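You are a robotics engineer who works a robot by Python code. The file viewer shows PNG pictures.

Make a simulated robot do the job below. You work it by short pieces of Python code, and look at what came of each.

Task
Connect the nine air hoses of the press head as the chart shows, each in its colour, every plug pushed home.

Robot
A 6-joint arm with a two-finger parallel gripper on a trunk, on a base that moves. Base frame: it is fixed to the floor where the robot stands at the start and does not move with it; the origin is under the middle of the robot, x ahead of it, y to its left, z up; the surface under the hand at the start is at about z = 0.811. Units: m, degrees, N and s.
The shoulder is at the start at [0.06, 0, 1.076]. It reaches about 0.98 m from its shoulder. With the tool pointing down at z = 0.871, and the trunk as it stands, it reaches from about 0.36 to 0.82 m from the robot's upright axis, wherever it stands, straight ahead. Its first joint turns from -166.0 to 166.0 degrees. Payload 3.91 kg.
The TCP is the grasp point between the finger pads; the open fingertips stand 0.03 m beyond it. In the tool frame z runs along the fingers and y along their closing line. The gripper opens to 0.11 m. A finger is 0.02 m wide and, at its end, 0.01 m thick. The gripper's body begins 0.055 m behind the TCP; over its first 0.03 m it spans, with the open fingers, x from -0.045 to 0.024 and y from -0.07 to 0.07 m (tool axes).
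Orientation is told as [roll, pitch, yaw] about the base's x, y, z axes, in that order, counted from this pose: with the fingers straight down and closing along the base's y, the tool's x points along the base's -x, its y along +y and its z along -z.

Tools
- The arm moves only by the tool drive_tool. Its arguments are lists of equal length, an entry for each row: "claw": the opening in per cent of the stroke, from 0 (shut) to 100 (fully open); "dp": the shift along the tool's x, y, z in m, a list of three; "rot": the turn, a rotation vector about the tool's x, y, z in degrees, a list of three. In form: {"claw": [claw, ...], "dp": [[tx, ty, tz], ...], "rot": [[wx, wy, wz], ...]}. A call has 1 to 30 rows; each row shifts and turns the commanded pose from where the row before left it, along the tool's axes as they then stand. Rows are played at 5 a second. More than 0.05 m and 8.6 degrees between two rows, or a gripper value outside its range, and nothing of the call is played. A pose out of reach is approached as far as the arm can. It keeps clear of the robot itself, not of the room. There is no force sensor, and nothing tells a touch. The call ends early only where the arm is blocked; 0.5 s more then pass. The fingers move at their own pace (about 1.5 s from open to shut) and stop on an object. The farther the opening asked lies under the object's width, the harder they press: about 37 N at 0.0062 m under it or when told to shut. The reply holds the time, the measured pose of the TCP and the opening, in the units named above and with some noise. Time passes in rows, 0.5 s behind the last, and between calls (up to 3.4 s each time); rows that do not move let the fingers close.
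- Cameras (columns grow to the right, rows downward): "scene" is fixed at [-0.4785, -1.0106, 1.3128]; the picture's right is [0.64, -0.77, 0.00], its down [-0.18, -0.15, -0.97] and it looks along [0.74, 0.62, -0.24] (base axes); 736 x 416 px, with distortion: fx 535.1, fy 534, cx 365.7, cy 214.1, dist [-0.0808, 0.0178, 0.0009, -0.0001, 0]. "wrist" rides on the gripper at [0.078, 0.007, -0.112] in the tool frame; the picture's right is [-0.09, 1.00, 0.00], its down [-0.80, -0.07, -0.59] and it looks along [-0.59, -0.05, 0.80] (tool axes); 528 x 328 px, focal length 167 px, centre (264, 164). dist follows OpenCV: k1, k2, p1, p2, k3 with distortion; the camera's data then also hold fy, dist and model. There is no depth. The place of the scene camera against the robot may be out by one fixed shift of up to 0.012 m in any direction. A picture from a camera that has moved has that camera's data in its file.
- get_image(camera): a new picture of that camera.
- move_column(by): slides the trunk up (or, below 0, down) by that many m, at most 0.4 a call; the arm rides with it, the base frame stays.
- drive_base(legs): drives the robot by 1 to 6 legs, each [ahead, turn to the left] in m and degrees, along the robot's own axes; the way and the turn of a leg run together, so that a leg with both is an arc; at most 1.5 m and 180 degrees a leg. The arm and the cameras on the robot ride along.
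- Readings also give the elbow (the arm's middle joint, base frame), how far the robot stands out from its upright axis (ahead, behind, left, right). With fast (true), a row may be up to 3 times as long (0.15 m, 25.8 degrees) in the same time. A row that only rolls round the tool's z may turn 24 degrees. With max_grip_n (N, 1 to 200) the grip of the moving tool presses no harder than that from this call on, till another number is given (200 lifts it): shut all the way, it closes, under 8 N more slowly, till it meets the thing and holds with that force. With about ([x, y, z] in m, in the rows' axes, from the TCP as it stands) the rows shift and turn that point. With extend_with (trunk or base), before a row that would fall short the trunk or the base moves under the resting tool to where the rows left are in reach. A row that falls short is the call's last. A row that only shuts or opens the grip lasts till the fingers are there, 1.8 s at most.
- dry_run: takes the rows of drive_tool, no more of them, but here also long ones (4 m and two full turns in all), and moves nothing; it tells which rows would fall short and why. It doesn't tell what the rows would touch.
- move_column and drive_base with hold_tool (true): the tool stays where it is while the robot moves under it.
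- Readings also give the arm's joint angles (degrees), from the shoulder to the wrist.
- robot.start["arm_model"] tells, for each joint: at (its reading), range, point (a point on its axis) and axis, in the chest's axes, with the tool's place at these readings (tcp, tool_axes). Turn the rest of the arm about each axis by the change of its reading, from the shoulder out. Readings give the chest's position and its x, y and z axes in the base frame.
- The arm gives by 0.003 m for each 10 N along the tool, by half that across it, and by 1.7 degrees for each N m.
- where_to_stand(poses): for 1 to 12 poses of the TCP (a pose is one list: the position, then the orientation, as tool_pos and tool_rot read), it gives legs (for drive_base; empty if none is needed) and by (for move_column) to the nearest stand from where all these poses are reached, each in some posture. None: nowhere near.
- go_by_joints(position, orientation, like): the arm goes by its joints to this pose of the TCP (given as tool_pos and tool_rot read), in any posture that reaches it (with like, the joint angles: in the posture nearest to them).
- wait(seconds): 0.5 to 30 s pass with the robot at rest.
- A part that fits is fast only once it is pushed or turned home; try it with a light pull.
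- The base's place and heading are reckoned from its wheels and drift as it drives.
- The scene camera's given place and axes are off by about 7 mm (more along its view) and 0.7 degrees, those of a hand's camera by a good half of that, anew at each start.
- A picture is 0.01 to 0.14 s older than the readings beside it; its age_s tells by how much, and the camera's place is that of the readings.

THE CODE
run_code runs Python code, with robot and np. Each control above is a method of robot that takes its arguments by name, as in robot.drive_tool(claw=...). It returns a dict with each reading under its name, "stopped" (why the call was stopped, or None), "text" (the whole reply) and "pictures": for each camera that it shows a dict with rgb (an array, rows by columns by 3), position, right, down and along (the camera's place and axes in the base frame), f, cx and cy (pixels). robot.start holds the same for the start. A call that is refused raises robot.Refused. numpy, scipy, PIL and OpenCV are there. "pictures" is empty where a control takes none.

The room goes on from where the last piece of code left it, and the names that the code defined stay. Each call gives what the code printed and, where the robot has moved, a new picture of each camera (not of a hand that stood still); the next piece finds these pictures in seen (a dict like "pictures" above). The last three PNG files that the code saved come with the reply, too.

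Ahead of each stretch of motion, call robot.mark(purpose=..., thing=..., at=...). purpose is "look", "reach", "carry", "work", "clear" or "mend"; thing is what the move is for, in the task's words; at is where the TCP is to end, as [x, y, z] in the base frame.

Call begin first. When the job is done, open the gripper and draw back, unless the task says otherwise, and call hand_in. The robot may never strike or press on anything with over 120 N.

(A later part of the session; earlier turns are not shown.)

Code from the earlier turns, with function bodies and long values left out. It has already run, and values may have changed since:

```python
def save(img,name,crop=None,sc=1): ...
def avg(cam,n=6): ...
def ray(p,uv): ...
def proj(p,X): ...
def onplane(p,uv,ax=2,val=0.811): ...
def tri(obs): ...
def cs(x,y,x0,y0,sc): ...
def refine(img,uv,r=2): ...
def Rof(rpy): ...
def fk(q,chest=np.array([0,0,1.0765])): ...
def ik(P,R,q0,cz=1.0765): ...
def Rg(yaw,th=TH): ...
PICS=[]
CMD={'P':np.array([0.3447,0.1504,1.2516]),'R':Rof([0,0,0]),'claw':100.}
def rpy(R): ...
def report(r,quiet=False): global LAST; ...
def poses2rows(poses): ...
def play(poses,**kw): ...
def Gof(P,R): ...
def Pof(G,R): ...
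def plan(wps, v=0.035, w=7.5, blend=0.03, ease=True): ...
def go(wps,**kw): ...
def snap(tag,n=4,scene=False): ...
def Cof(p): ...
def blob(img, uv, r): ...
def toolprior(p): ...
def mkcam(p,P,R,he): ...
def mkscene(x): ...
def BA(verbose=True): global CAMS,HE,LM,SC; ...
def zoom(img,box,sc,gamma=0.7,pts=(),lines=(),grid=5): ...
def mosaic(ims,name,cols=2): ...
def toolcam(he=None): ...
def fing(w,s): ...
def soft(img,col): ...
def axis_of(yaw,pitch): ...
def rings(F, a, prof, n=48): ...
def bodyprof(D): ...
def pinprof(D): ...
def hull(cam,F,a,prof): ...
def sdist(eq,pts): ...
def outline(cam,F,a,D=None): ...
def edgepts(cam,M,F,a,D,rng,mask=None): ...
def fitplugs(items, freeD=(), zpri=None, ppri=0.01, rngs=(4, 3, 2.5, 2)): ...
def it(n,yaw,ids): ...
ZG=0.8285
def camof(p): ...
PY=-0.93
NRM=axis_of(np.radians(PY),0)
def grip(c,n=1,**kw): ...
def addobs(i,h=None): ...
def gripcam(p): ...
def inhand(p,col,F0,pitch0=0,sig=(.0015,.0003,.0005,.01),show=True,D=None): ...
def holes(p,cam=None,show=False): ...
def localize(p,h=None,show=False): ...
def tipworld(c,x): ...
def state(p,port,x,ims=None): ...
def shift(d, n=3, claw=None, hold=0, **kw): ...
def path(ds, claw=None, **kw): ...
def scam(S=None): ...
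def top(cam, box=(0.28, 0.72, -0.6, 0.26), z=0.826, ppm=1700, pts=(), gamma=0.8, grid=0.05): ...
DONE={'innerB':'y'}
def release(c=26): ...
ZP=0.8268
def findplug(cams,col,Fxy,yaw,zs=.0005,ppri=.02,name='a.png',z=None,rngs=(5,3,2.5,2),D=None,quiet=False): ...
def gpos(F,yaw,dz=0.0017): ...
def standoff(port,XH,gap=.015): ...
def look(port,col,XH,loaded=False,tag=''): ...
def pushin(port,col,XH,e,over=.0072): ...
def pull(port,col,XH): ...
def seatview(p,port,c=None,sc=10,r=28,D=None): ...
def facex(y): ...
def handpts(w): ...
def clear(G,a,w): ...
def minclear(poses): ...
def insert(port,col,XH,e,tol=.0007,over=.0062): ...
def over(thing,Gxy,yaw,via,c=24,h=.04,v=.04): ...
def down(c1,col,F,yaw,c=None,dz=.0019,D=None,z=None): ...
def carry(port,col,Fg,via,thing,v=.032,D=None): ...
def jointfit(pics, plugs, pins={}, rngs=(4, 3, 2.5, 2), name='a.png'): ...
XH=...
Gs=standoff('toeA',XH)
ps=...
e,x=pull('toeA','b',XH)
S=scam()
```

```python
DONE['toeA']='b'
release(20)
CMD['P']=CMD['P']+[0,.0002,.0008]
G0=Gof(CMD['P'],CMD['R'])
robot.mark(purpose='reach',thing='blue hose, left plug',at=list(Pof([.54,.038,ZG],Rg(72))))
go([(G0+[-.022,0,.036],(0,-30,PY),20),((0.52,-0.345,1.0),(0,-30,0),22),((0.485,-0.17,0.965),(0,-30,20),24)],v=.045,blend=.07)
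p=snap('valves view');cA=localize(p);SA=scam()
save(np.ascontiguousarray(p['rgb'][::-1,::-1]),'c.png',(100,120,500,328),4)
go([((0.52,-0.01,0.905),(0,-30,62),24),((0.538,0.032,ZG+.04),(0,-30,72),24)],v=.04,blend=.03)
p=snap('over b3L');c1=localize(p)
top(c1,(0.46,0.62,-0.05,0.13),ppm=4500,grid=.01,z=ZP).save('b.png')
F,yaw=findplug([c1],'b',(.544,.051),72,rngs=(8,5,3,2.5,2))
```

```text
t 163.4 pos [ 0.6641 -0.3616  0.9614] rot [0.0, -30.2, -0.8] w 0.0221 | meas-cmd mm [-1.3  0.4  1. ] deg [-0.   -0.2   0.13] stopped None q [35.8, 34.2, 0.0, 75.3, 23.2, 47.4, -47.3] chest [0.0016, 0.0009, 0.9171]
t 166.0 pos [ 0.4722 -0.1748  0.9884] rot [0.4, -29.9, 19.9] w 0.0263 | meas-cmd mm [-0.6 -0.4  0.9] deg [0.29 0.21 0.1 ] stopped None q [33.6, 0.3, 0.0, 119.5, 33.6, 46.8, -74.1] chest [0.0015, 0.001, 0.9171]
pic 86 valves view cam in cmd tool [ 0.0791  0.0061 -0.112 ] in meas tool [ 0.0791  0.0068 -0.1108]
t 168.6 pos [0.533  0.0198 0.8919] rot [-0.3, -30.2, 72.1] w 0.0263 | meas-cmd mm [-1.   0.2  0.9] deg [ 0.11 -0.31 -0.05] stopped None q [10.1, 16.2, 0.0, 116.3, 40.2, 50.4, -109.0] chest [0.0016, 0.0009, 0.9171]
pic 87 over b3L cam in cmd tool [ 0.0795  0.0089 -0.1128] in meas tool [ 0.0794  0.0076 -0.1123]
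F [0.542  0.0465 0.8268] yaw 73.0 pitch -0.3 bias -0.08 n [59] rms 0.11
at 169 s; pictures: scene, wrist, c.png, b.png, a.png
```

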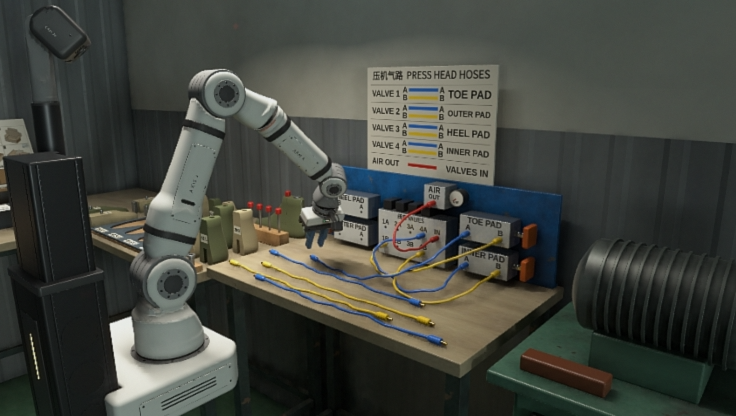

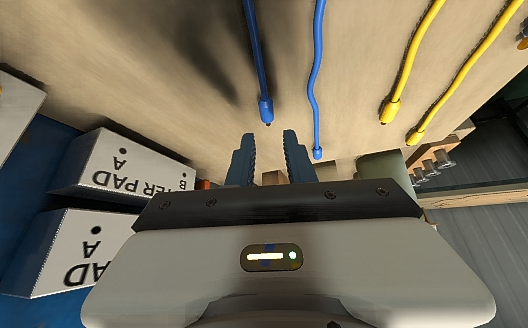

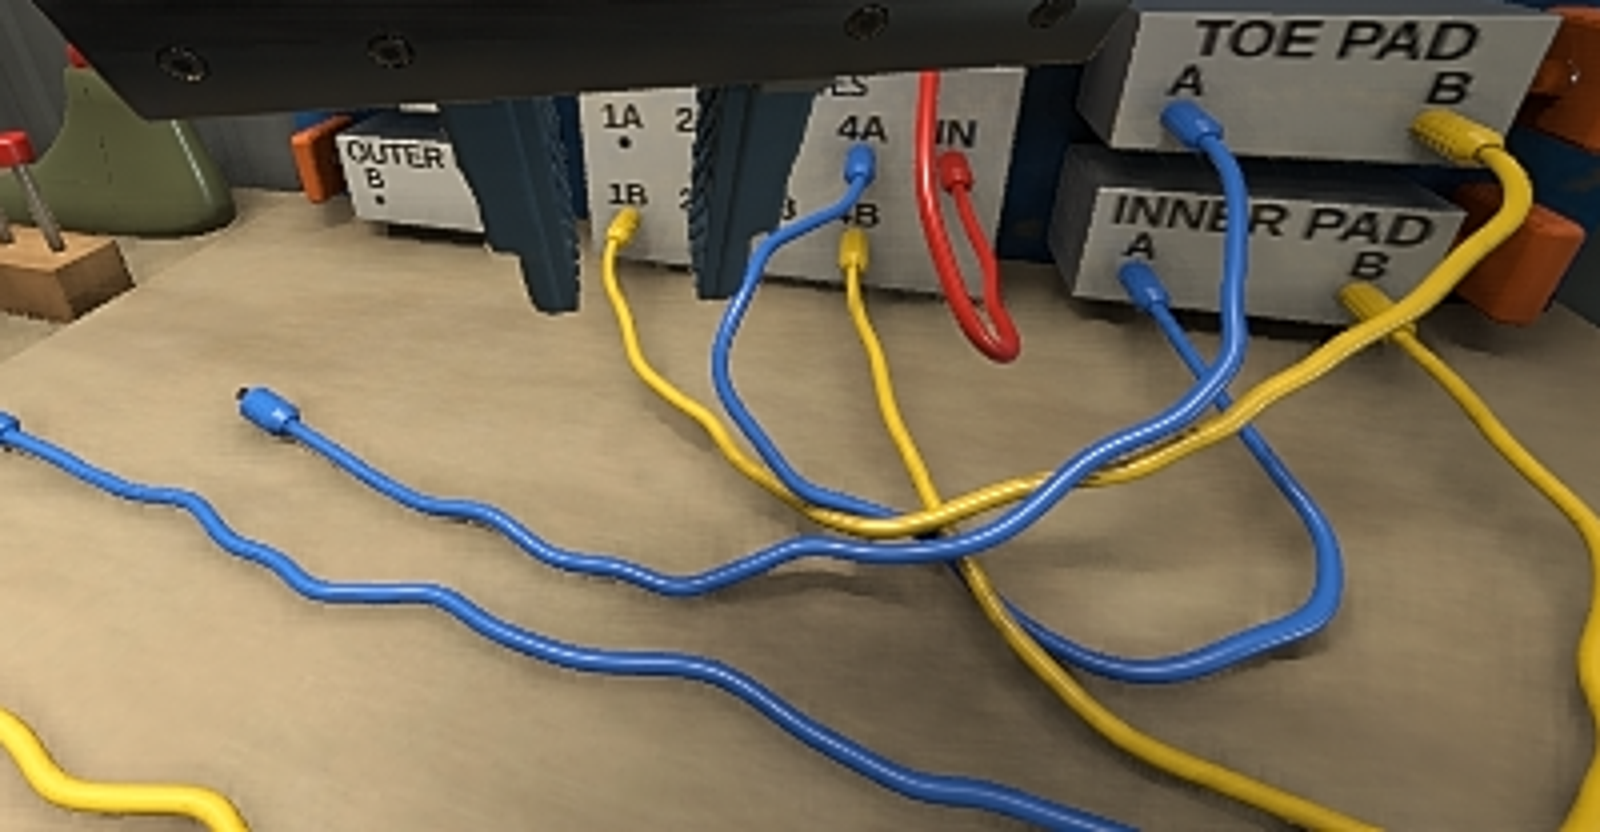

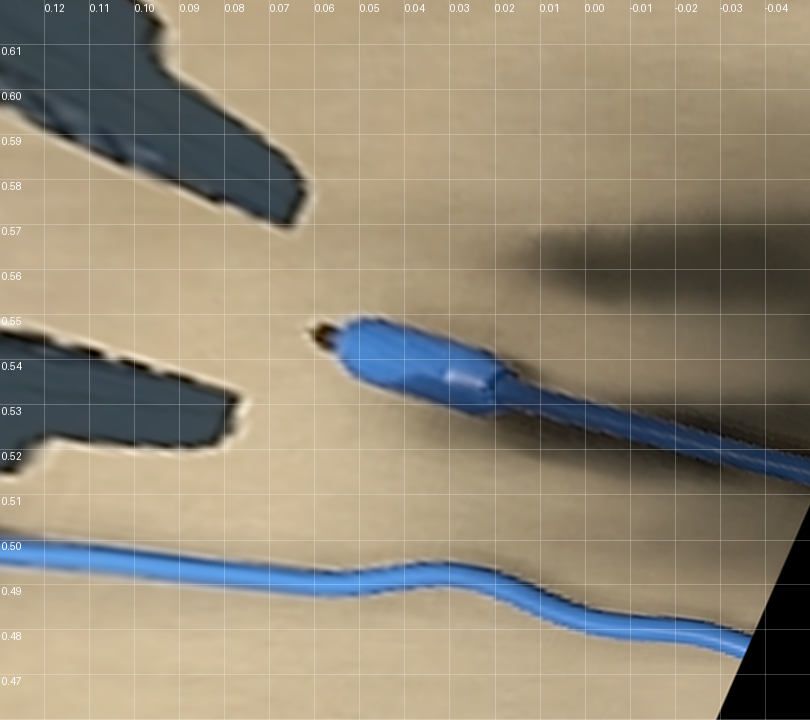

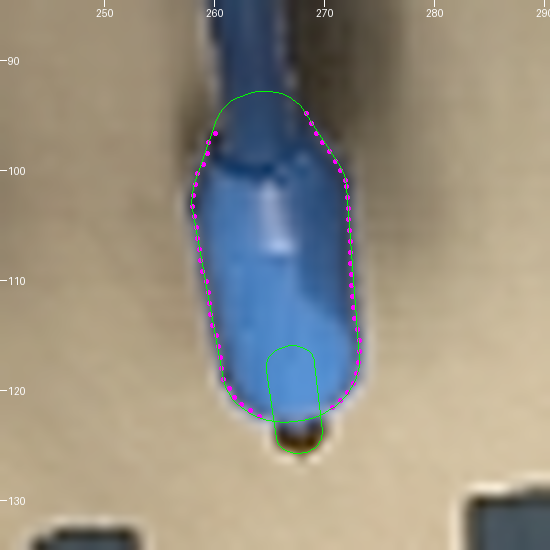

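```python
print(c1['P']-CMD['P'])
Fg=down(c1,'b',F,yaw,dz=.0012)
if abs(Fg[0]-.0145)<.0025 and abs(Fg[1])<.004:
    XH,e=carry('1A','b',Fg,[((0.555,-0.02,.90),48),((0.60,-0.08,.915),12)],'blue hose, left plug, to valve 1A')
```

```text
[-0.0015 -0.0003  0.0001]
t 170.1 pos [0.5329 0.0205 0.8517] rot [-0.4, -30.1, 72.9] w 0.0263 | meas-cmd mm [-1.   0.3  1.2] deg [-0.01 -0.36 -0.28] stopped None q [9.9, 20.2, 0.0, 118.0, 43.4, 46.4, -114.8] chest [0.0016, 0.0009, 0.9171]
pic 88 at plug cam in cmd tool [ 0.0787  0.0082 -0.1105] in meas tool [ 0.0791  0.0062 -0.1097]
F [0.5421 0.0469 0.8264] yaw 73.0 pitch -0.4 bias -0.11 n [59, 57] rms 0.13
F in grip frame [14.481  -0.6964 -1.8578] G real [0.5371 0.0333 0.8282]
t 170.8 pos [0.533  0.0205 0.8516] rot [-0.4, -30.2, 72.9] w 0.0134 | meas-cmd mm [-0.9  0.3  1.1] deg [ 0.09 -0.39 -0.28] stopped None q [9.9, 20.2, 0.0, 118.0, 43.4, 46.4, -114.8] chest [0.0015, 0.0009, 0.9171]
pic 89 gripped cam in cmd tool [ 0.0788  0.0081 -0.1105] in meas tool [ 0.079   0.0061 -0.1099]
in hand F mm [14.6378  0.241  -1.9637] pitch -0.08652605952042833 n 20
{'tip': 32, 'finger': 45, 'root': 73, 'rail': 65, 'lump': 44, 'cam': 169, 'wrist': 122}
t 174.1 pos [ 0.6432 -0.0925  0.9332] rot [0.1, -30.2, -1.0] w 0.013 | meas-cmd mm [-0.5  0.3  1.8] deg [ 0.08 -0.2  -0.02] stopped None q [10.8, 18.2, 0.0, 105.9, 11.2, 26.7, -18.5] chest [0.0015, 0.0009, 0.9171]
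pic 90 1A  cam in cmd tool [ 0.0787  0.0059 -0.112 ] in meas tool [ 0.0788  0.0056 -0.1104]
in hand F mm [15.3959  0.1339 -2.279 ] pitch -0.40492563767725515 n 14
holes ['heelB', 'outerB', 'outerA', '1A', '2A', '3A', '2B', '3B'] tip-port mm (in,left,up) [-16.43   0.15   0.49] axis deg [-0.01  0.14] pose-cmd [-1.43  0.18  0.43]
at 174 s; pictures: scene, wrist, b.png, a.png
```

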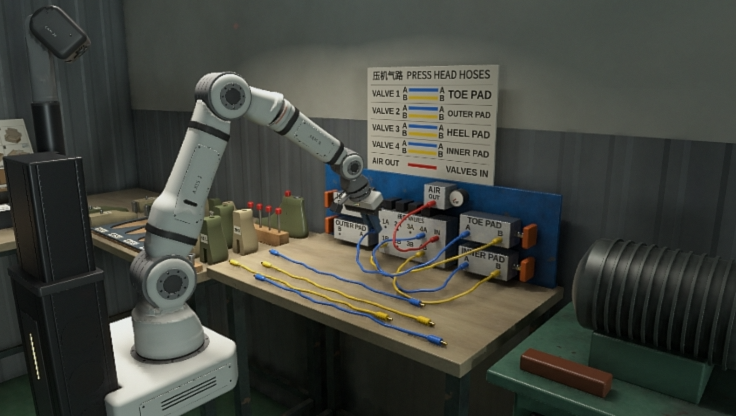

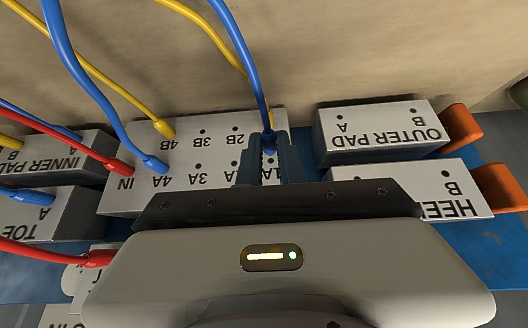

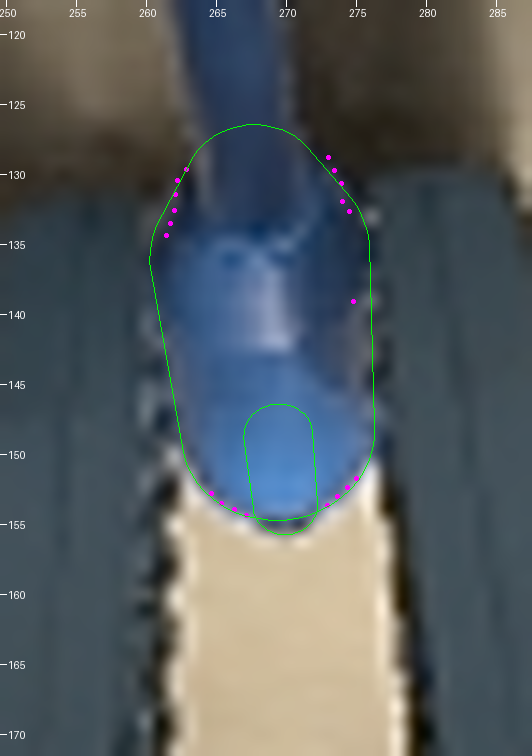

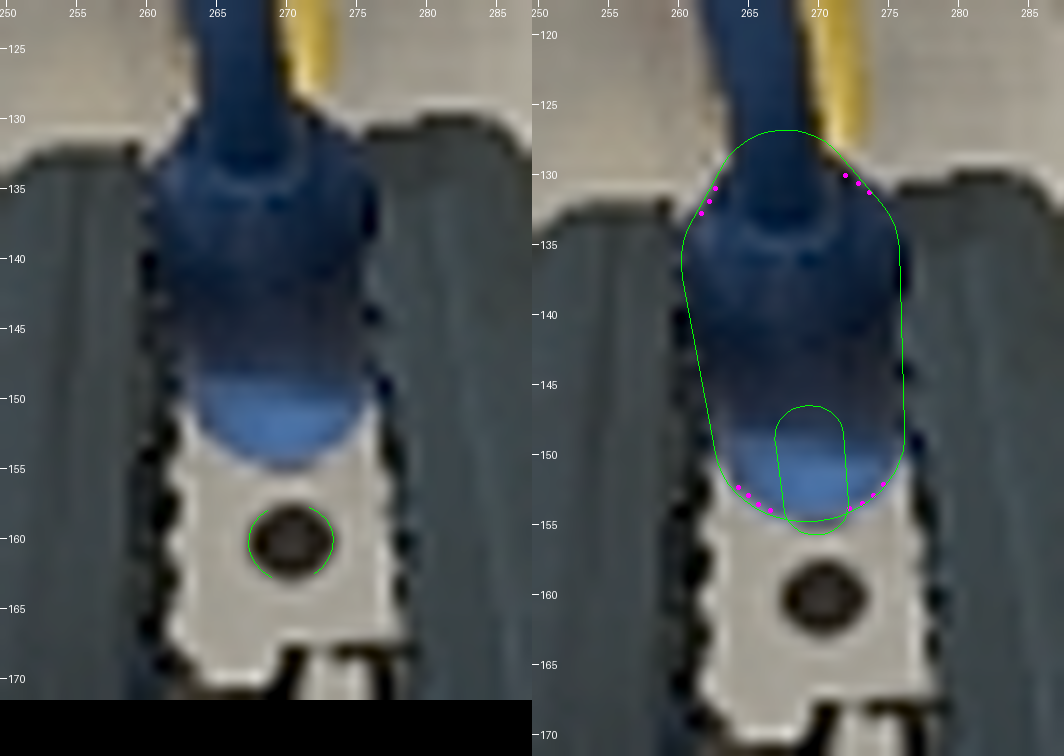

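```python
e=insert('1A','b',XH,e,over=.0072)
```

```text
t 175.2 pos [ 0.6574 -0.0923  0.9323] rot [0.2, -30.2, -1.0] w 0.013 | meas-cmd mm [-0.6  0.8  1.1] deg [ 0.17 -0.2   0.03] stopped None q [10.5, 20.0, 0.0, 103.0, 10.6, 27.6, -17.7] chest [0.0016, 0.0008, 0.9171]
pic 91 1A mouth cam in cmd tool [ 0.0779  0.0057 -0.1123] in meas tool [ 0.0776  0.0051 -0.1113]
in hand F mm [14.6564  0.103  -2.048 ] pitch 0.007282731685989226 n 16
holes ['heelB', 'heelA', 'outerB', 'outerA', '2A', '3A', '2B', '3B'] tip-port mm (in,left,up) [-1.62 -0.1   0.65] axis deg [0.02 0.13] pose-cmd [-0.85  0.02  0.79]
t 176.4 pos [ 0.6647 -0.0947  0.9322] rot [0.0, -30.0, -1.3] w 0.013 | meas-cmd mm [-2.4 -1.5  1.5] deg [-0.   -0.   -0.37] stopped None q [10.3, 21.1, 0.0, 101.5, 9.7, 28.2, -16.5] chest [0.0014, 0.0007, 0.9171]
pic 92 1A half cam in cmd tool [ 0.0786  0.0073 -0.1129] in meas tool [ 0.0773  0.008  -0.1105]
in hand F mm [14.2414  0.2424 -2.079 ] pitch 0.08031657767929792 n 16
holes ['heelB', 'heelA', 'outerB', 'outerA', '2A', '3A', '2B', '3B'] tip-port mm (in,left,up) [ 6.04 -0.26  0.39] axis deg [-0.24 -0.01] pose-cmd [-2.31 -0.06  1.06]
t 177.5 pos [ 0.6734 -0.0939  0.9313] rot [0.1, -29.2, -1.1] w 0.013 | meas-cmd mm [-6.  -0.5  0.6] deg [ 0.1   0.8  -0.12] stopped None q [10.1, 22.4, 0.0, 99.3, 9.1, 29.7, -15.8] chest [-0.0014, -0.0003, 0.9167]
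pic 93 1A home cam in cmd tool [ 0.0822  0.0066 -0.1165] in meas tool [ 0.0789  0.007  -0.1119]
in hand F mm [15.0838  0.0673 -2.2141] pitch -0.2664435962930905 n 16
holes ['heelB', 'heelA', 'outerB', 'outerA', '2A', '3A', '2B', '3B'] tip-port mm (in,left,up) [13.32 -0.32  0.28] axis deg [-0.13 -0.71] pose-cmd [-7.36 -0.09  1.28]
at 178 s; pictures: scene, wrist, a.png
```

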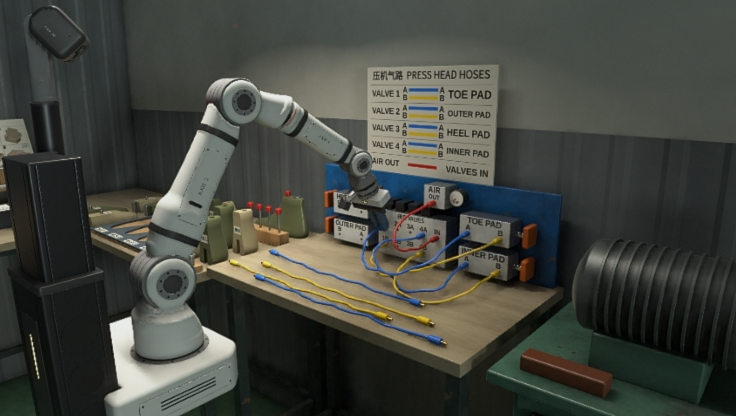

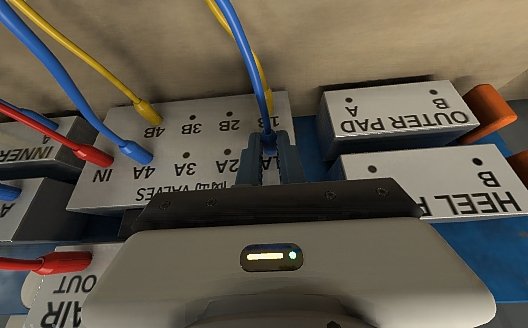

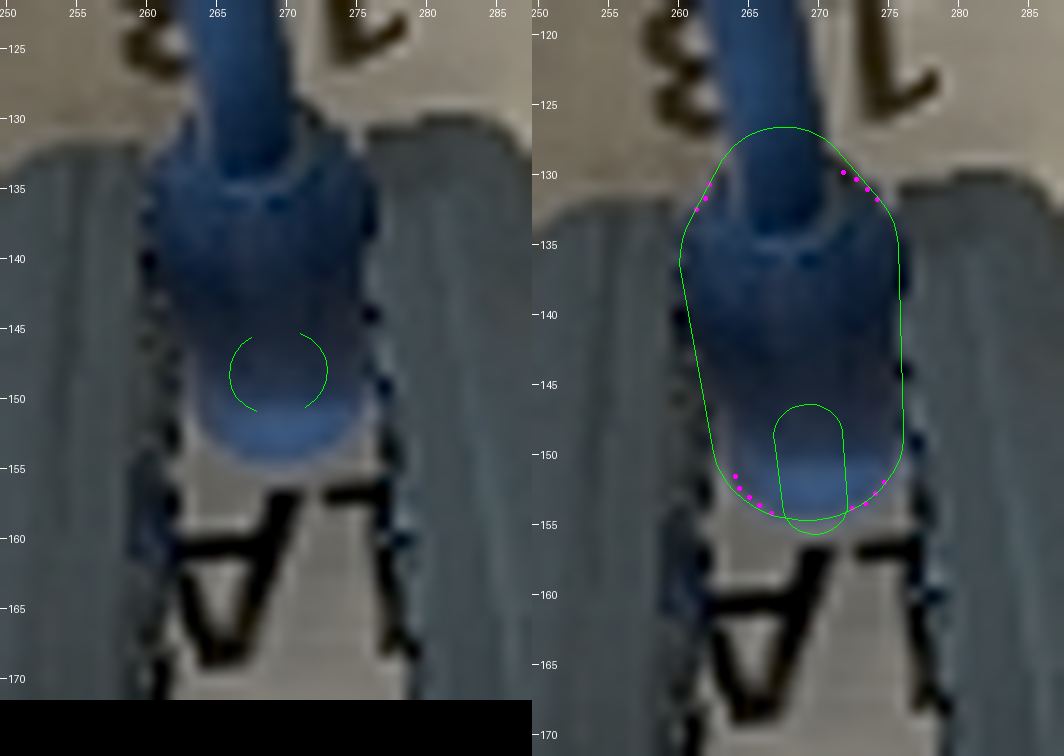

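```python
e,x=pull('1A','b',XH)
cB=localize(PICS[-1]);S=scam()
mosaic([zoom(S['rgb'],(345,215,455,295),12,.8,grid=5)],'a.png',1)
mosaic([zoom(PICS[90]['rgb'],(0,0,300,200),5,.8,grid=10)],'b.png',1)
mosaic([zoom(PICS[86]['rgb'],(130,50,330,190),7,.8,grid=10)],'c.png',1)
```

```text
t 178.4 pos [ 0.6729 -0.094   0.9312] rot [0.0, -30.5, -1.1] w 0.013 | meas-cmd mm [ 3.  -0.7  0.5] deg [-0.01 -0.5  -0.17] stopped None q [10.2, 21.6, 0.0, 100.8, 10.0, 27.7, -16.7] chest [0.0018, 0.0004, 0.9179]
pic 94 1A pull cam in cmd tool [ 0.0756  0.0067 -0.1092] in meas tool [ 0.0775  0.007  -0.111 ]
in hand F mm [15.0512  0.0254 -2.1483] pitch -0.21037410543450416 n 15
holes ['heelB', 'heelA', 'outerB', 'outerA', '2A', '3A', '2B', '3B'] tip-port mm (in,left,up) [13.31 -0.31  0.4 ] axis deg [-0.16  0.49] pose-cmd [ 2.15 -0.22  0.82]
at 178 s; pictures: scene, wrist, a.png, b.png, c.png
```

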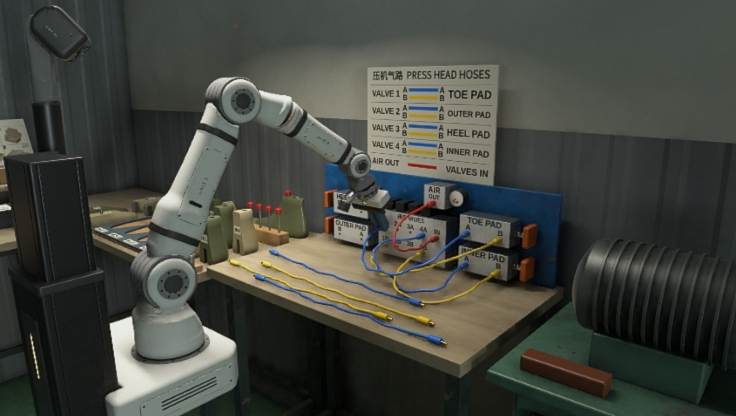

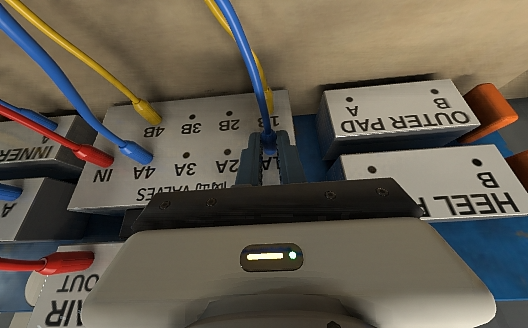

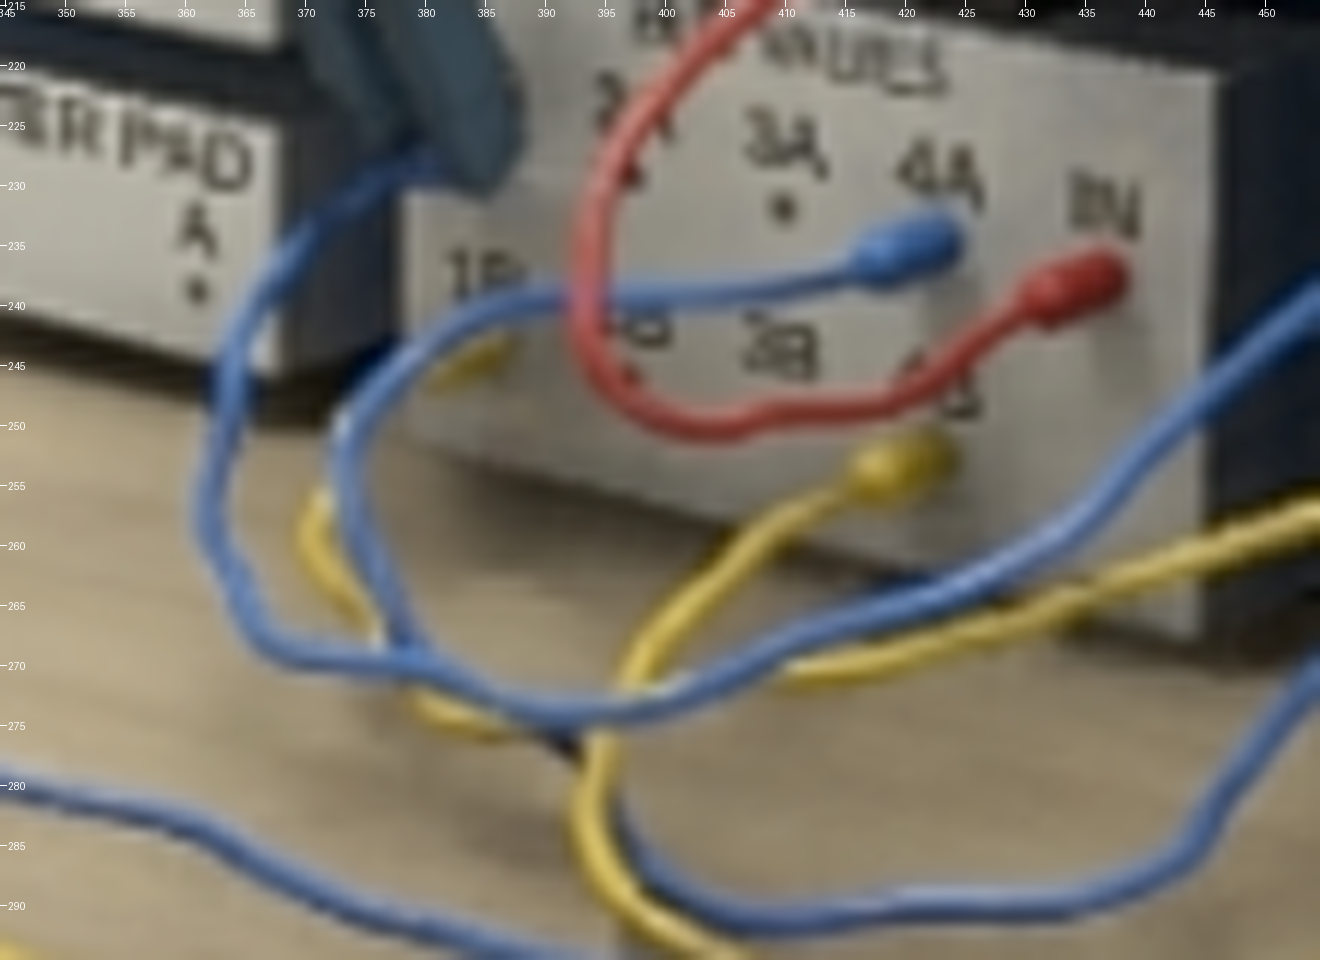

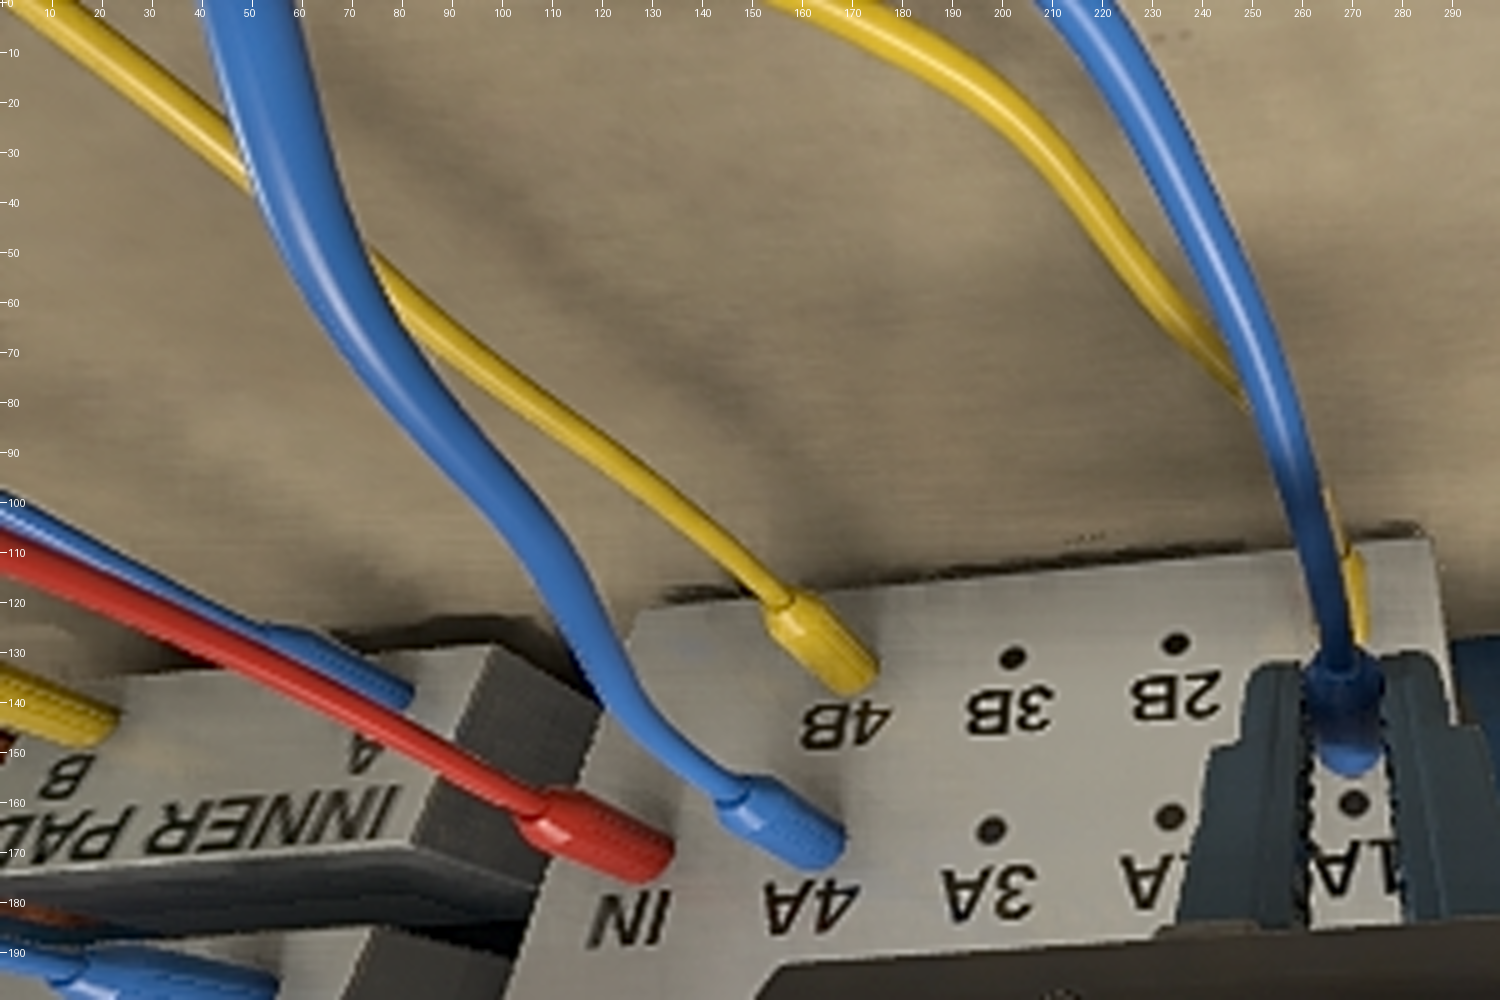

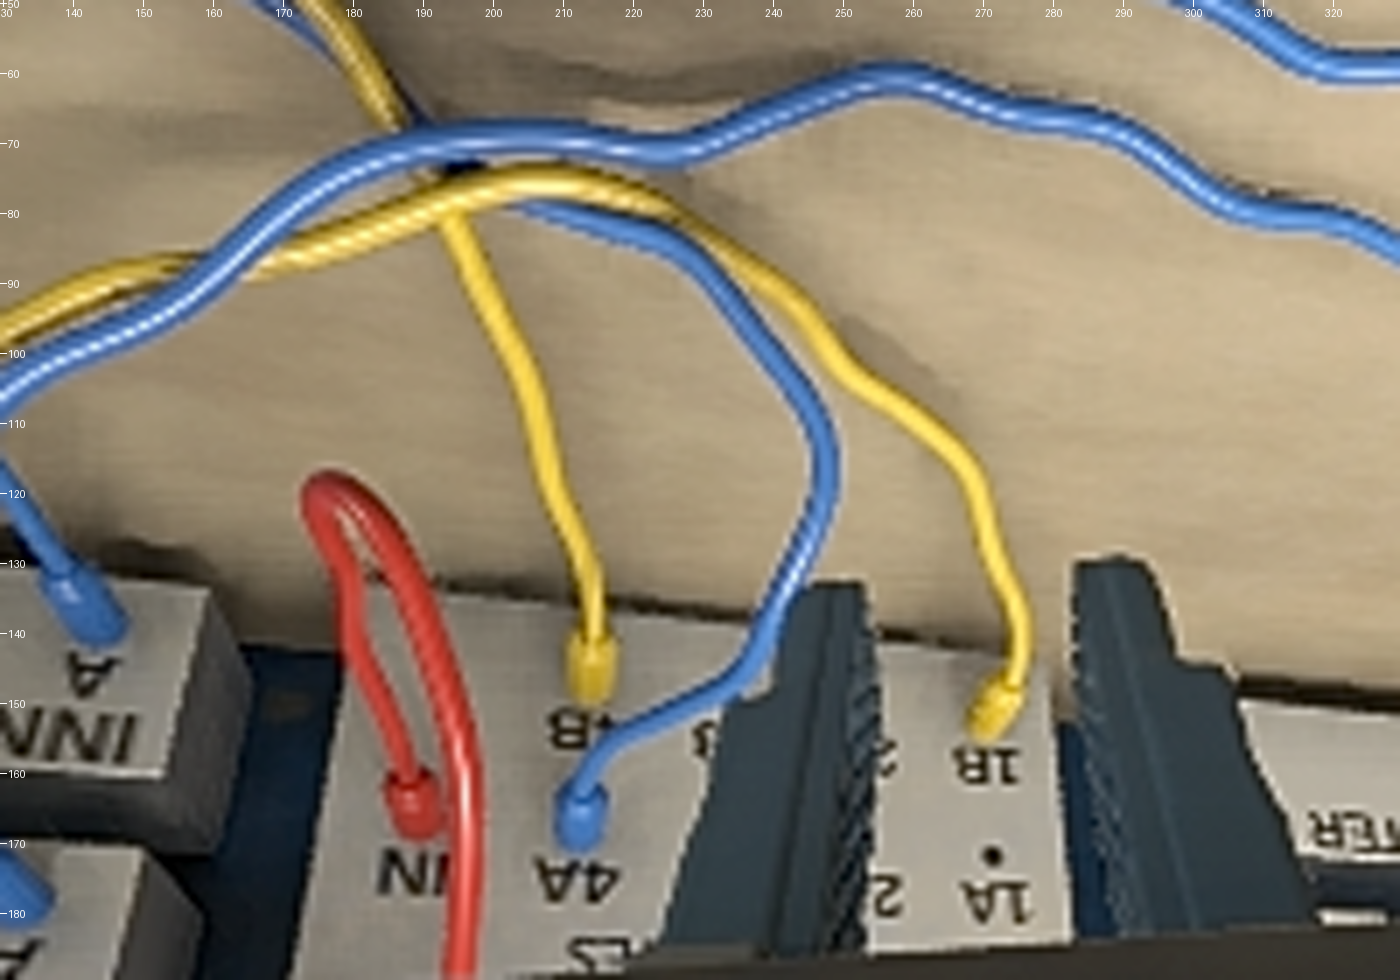

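```python
DONE['1A']='b'
def dens(pl,n=40):
    pl=np.array(pl,float);return np.concatenate([np.linspace(a,b,n,endpoint=False) for a,b in zip(pl[:-1],pl[1:])])
def curve(camA,ptsA,camB,plB):
    B=dens(plB);out=[]
    for u in ptsA:
        d=ray(camA,u);t=np.linspace(.02,.6,1200) if 'dist' not in camA else np.linspace(1.1,1.7,1200)
        X=camA['position']+np.outer(t,d);ok=(X[:,2]>.82)&(X[:,0]<.70)&((X-camB['position'])@camB['along']>.01);X=X[ok];q=proj(camB,X)
        dd=np.sqrt(((q[:,None]-B[None])**2).sum(2)).min(1);k=dd.argmin();out.append(X[k]);print(u,np.round(X[k],3),round(dd[k],1))
    return np.array(out)
sc4A=[(cs(x,y,345,215,12)) for x,y in [(860,265),(740,290),(600,296),(500,305),(420,345),(350,420),(342,480),(370,570),(410,650),(520,725),(580,770)]]
print('4A');h4A=curve(cA,[(213,162),(217,155),(226,151),(235,146),(241,134),(247,118),(244,106),(237,95),(228,85),(212,80)],SC,sc4A)
sc1A=[(cs(x,y,345,215,12)) for x,y in [(400,165),(330,205),(260,290),(228,380),(210,510),(235,590),(275,655),(410,662),(520,712),(630,712)]]
print('1A');h1A=curve(cB,[(267,128),(263,105),(256,78),(247,50),(236,22),(226,2)],SC,sc1A)
print('1B');h1B=curve(cA,[(275,142),(272,129),(268,116),(258,107),(248,100),(240,90),(226,80)],localize(PICS[90]),[(270,110),(262,95),(249,78),(230,58),(215,37),(203,23),(185,11),(165,0)])
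screed=[(cs(x,y,345,215,12)) for x,y in [(1030,300),(940,380),(870,410),(700,425),(620,390),(585,310),(600,190),(670,80),(770,0)]]
print('red');hred=curve(cA,[(187,158),(180,143),(179,131),(175,120),(180,121),(187,131),(193,148),(197,165),(195,185)],SC,screed)
```

```text
4A
(213, 162) [ 0.661 -0.224  0.909] 0.1
(217, 155) [ 0.627 -0.217  0.91 ] 0.1
(226, 151) [ 0.609 -0.203  0.91 ] 0.0
(235, 146) [ 0.59 -0.19  0.91] 0.1
(241, 134) [ 0.56  -0.185  0.907] 0.0
(247, 118) [ 0.542 -0.18   0.892] 0.1
(244, 106) [ 0.536 -0.185  0.876] 0.1
(237, 95) [ 0.557 -0.193  0.836] 0.0
(228, 85) [ 0.527 -0.208  0.852] 0.0
(212, 80) [ 0.486 -0.226  0.895] 0.0
1A
(267, 128) [ 0.663 -0.093  0.908] 0.0
(263, 105) [ 0.64  -0.094  0.905] 0.1
(256, 78) [ 0.624 -0.096  0.897] 0.1
(247, 50) [ 0.609 -0.099  0.893] 0.0
(236, 22) [ 0.599 -0.103  0.886] 0.1
(226, 2) [ 0.592 -0.106  0.882] 0.1
1B
(275, 142) [ 0.658 -0.095  0.851] 0.0
(272, 129) [ 0.611 -0.117  0.852] 0.1
(268, 116) [ 0.587 -0.132  0.843] 0.8
(258, 107) [ 0.574 -0.154  0.838] 0.2
(248, 100) [ 0.579 -0.171  0.82 ] 12.0
(240, 90) [ 0.56  -0.188  0.82 ] 64.6
(226, 80) [ 0.546 -0.211  0.82 ] 128.9
red
(187, 158) [ 0.542 -0.248  0.96 ] 0.0
(180, 143) [ 0.612 -0.275  0.901] 0.1
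(179, 131) [ 0.574 -0.27   0.904] 0.1
(175, 120) [ 0.534 -0.266  0.916] 0.0
(180, 121) [ 0.531 -0.26   0.918] 0.0
(187, 131) [ 0.532 -0.251  0.93 ] 0.0
(193, 148) [ 0.641 -0.26   0.893] 0.0
(197, 165) [ 0.559 -0.239  0.96 ] 0.1
(195, 185) [ 0.586 -0.242  0.978] 0.1
at 178 s; pictures: none, as the robot has not moved
```

```python
release(20)
CMD['P']=CMD['P']+[0,0,.0006]
c1=over('yellow hose, left plug',(.416,.092),89,[((0.52,-0.01,.945),35)],c=24)
F,yaw=findplug([c1],'y',(.416,.106),89,rngs=(8,5,3,2.5,2))
```

```text
t 179.0 pos [ 0.669  -0.0931  0.9308] rot [0.1, -29.9, -0.6] w 0.022 | meas-cmd mm [-0.9  0.2  0.1] deg [0.09 0.1  0.38] stopped None q [10.2, 21.5, 0.0, 100.8, 10.1, 28.4, -17.3] chest [-0.0005, -0.0001, 0.9172]
{'tip': 13, 'finger': 26, 'root': 53, 'rail': 45, 'lump': 25, 'cam': 149, 'wrist': 102}
t 182.5 pos [0.4145 0.0718 0.8916] rot [-0.4, -30.2, 89.5] w 0.027 | meas-cmd mm [-1.2 -1.2  0.6] deg [ 0.2  -0.35  0.3 ] stopped None q [5.0, 4.9, 0.0, 131.9, 39.2, 52.7, -121.2] chest [-0.0006, -0.0001, 0.9172]
pic 95 over yellow hose, left plug cam in cmd tool [ 0.0793  0.0087 -0.112 ] in meas tool [ 0.0781  0.0078 -0.1112]
F [0.4168 0.1055 0.8267] yaw 87.5 pitch -0.9 bias 0.27 n [56] rms 0.22
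at 183 s; pictures: scene, wrist, b.png, a.png
```

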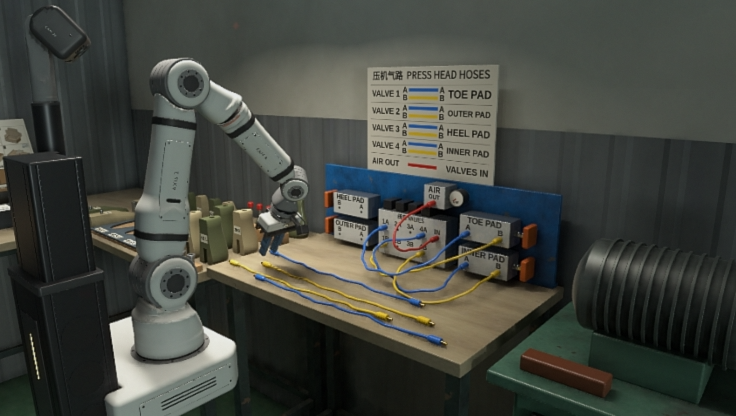

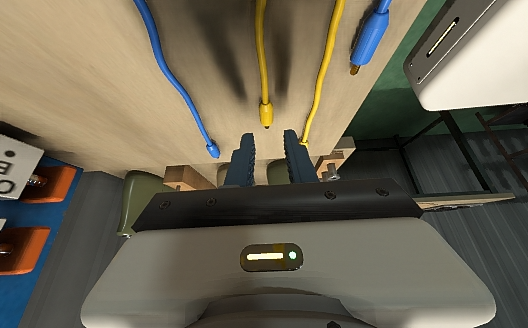

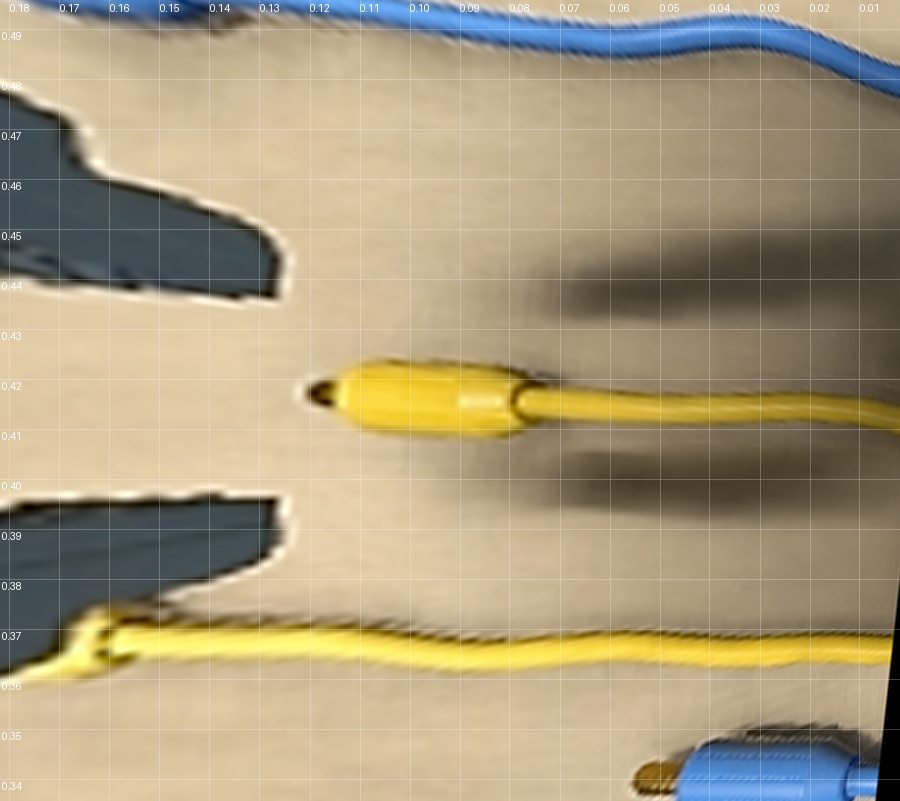

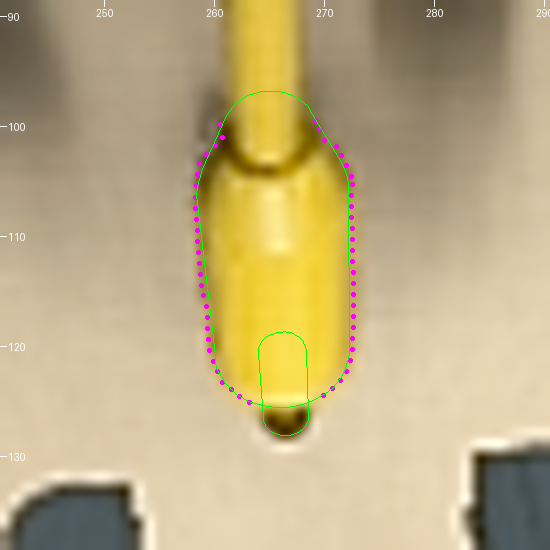

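```python
print(c1['P']-CMD['P'])
CMD['P']=CMD['P']+[-.001,0,0]
Fg=down(c1,'y',F,yaw,dz=.0012)
if abs(Fg[0]-.0145)<.0025 and abs(Fg[1])<.004:
    XH,e=carry('outerB','y',Fg,[((0.475,0.13,.905),58),((0.575,0.11,.885),16)],'yellow hose, left plug, to OUTER PAD B')
```

```text
[-0.0011 -0.0009 -0.0001]
t 183.8 pos [0.4156 0.0775 0.8521] rot [-0.1, -30.3, 87.9] w 0.027 | meas-cmd mm [ 0.1 -0.5  1.6] deg [ 0.3  -0.1   0.37] stopped None q [4.2, 9.5, 0.0, 134.5, 44.1, 46.4, -126.0] chest [-0.0005, -0.0001, 0.9173]
pic 96 at plug cam in cmd tool [ 0.0794  0.0062 -0.1126] in meas tool [ 0.0792  0.007  -0.1114]
F [0.4164 0.1063 0.8263] yaw 87.6 pitch -1.1 bias 0.25 n [57, 54] rms 0.31
F in grip frame [15.7984  0.1335 -2.5538] G real [0.416  0.0905 0.8288]
t 184.6 pos [0.4156 0.0774 0.8521] rot [-0.1, -30.3, 87.9] w 0.0132 | meas-cmd mm [ 0.1 -0.6  1.6] deg [ 0.3  -0.1   0.37] stopped None q [4.2, 9.5, 0.0, 134.5, 44.0, 46.4, -126.0] chest [-0.0006, -0.0001, 0.9172]
pic 97 gripped cam in cmd tool [ 0.0794  0.0062 -0.1126] in meas tool [ 0.0791  0.0071 -0.1113]
in hand F mm [16.5703  0.3059 -2.5075] pitch 0.1458854659357896 n 14
{'tip': 34, 'finger': 47, 'root': 75, 'rail': 67, 'lump': 46, 'cam': 171, 'wrist': 83}
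t 188.2 pos [0.6446 0.0895 0.879 ] rot [0.0, -30.0, -0.5] w 0.0132 | meas-cmd mm [-0.3  0.7  0.8] deg [-0.   -0.    0.43] stopped None q [-10.6, 22.3, 0.0, 109.0, -16.9, 20.0, 25.7] chest [-0.0004, -0.0002, 0.9172]
pic 98 outerB  cam in cmd tool [ 0.0778  0.0058 -0.1116] in meas tool [ 0.0779  0.006  -0.1107]
in hand F mm [16.9793  0.0593 -2.4123] pitch -0.05715242943391826 n 16
holes ['outerB', 'outerA', '2B', '3B'] tip-port mm (in,left,up) [-16.09   0.08   0.63] axis deg [ 0.29 -0.02] pose-cmd [-1.09 -0.04  0.64]
at 188 s; pictures: scene, wrist, b.png, a.png
```

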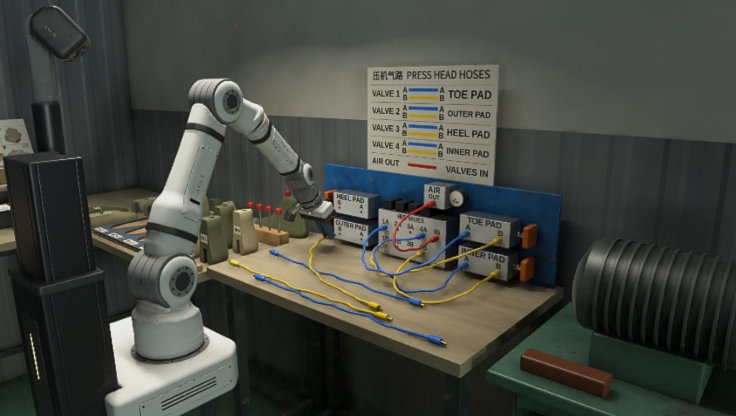

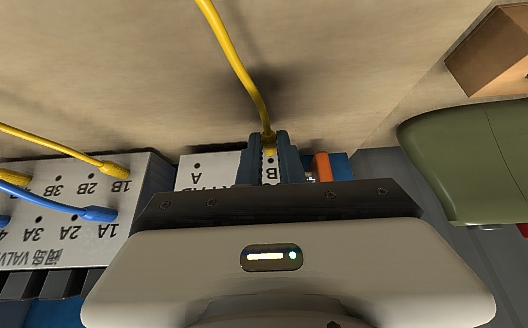

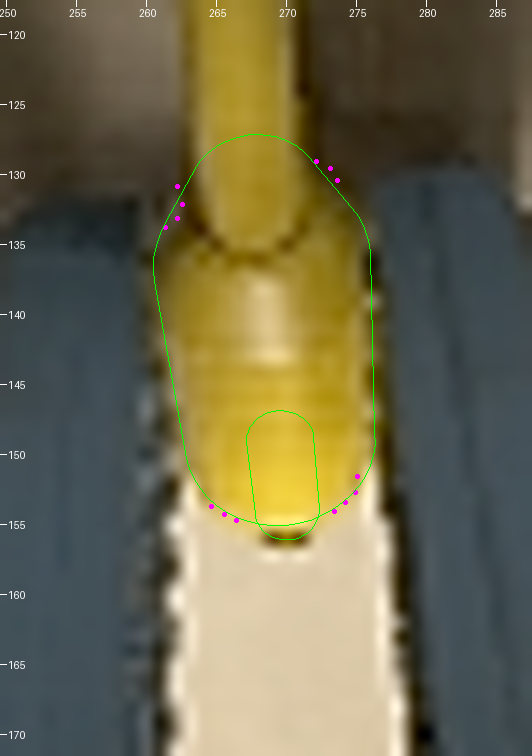

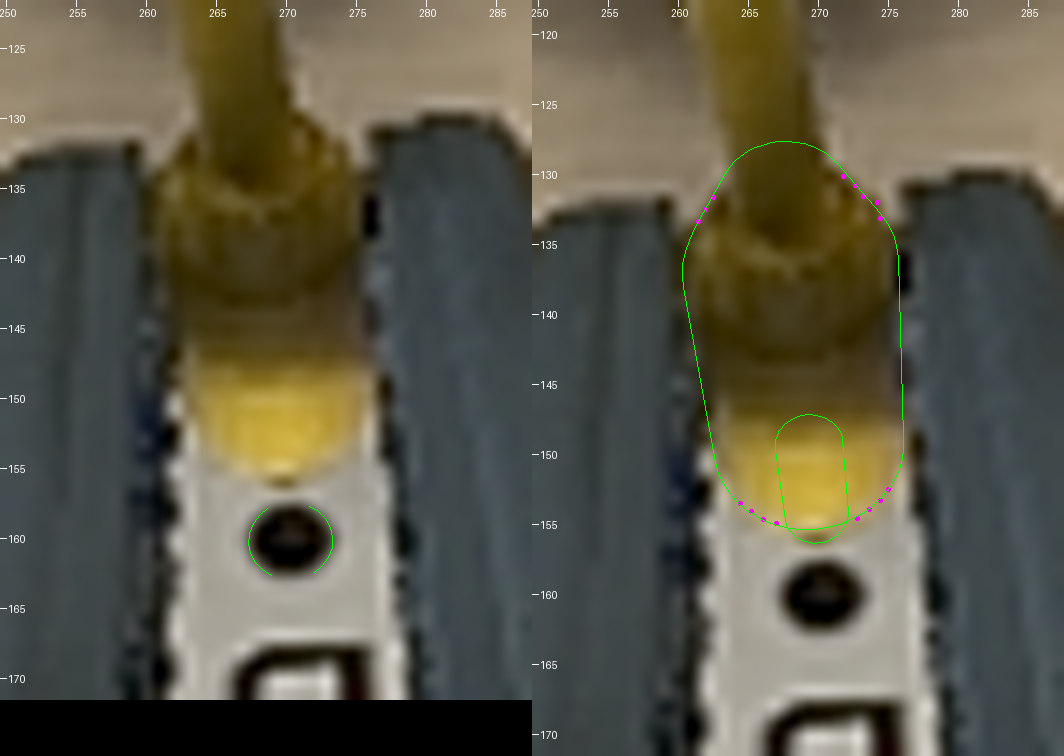

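```python
XH=np.array([.016,0,-.0021,0]);e=state(PICS[-1],'outerB',XH);e[2]*=2
e=insert('outerB','y',XH,e,over=.0072)
```

```text
holes ['outerB', 'outerA', '2B', '3B'] tip-port mm (in,left,up) [-16.36   0.08   1.04] axis deg [ 0.29 -0.02] pose-cmd [-1.09 -0.04  0.64]
t 189.4 pos [0.6576 0.089  0.8777] rot [0.0, -30.0, -0.5] w 0.0132 | meas-cmd mm [-1.5  0.5  0.4] deg [-0.   -0.    0.43] stopped None q [-10.3, 24.0, 0.0, 106.4, -15.7, 20.7, 24.2] chest [-0.0004, -0.0001, 0.9172]
pic 99 outerB mouth cam in cmd tool [ 0.0785  0.0054 -0.1108] in meas tool [ 0.0774  0.0058 -0.1097]
in hand F mm [16.5072  0.0486 -1.8477] pitch 0.09514117751392998 n 15
holes ['outerA', '2B', '3B'] tip-port mm (in,left,up) [-2.3   0.15 -0.04] axis deg [0.39 0.02] pose-cmd [-1.19  0.04  0.38]
t 191.2 pos [0.6669 0.0882 0.8788] rot [-0.1, -29.7, -0.5] w 0.0132 | meas-cmd mm [-2.  -0.   1.4] deg [-0.08  0.3   0.38] stopped None q [-10.1, 25.1, 0.0, 104.5, -14.8, 21.8, 23.1] chest [-0.0006, -0.0001, 0.9172]
pic 100 outerB half cam in cmd tool [ 0.0783  0.0067 -0.1121] in meas tool [ 0.0779  0.0074 -0.1095]
in hand F mm [16.3416  0.0101 -2.0707] pitch -0.06286213916421715 n 14
holes ['outerA', '2B', '3B'] tip-port mm (in,left,up) [ 6.35 -0.09  0.01] axis deg [ 0.29 -0.3 ] pose-cmd [-2.32 -0.02  0.56]
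t 192.3 pos [0.6742 0.089  0.8778] rot [0.1, -29.5, -0.7] w 0.0132 | meas-cmd mm [-6.7  1.   0.4] deg [0.09 0.5  0.28] stopped None q [-9.8, 26.3, 0.0, 102.6, -13.3, 22.7, 21.6] chest [-0.0011, -0.0002, 0.9177]
pic 101 outerB home cam in cmd tool [ 0.0824  0.006  -0.1154] in meas tool [ 0.0777  0.0058 -0.1109]
in hand F mm [16.7282  0.0878 -2.0896] pitch -0.09787631493917925 n 11
holes ['outerA', '2B', '3B'] tip-port mm (in,left,up) [13.77 -0.09 -0.42] axis deg [ 0.24 -0.57] pose-cmd [-6.92  0.08  0.27]
at 192 s; pictures: scene, wrist, a.png
```

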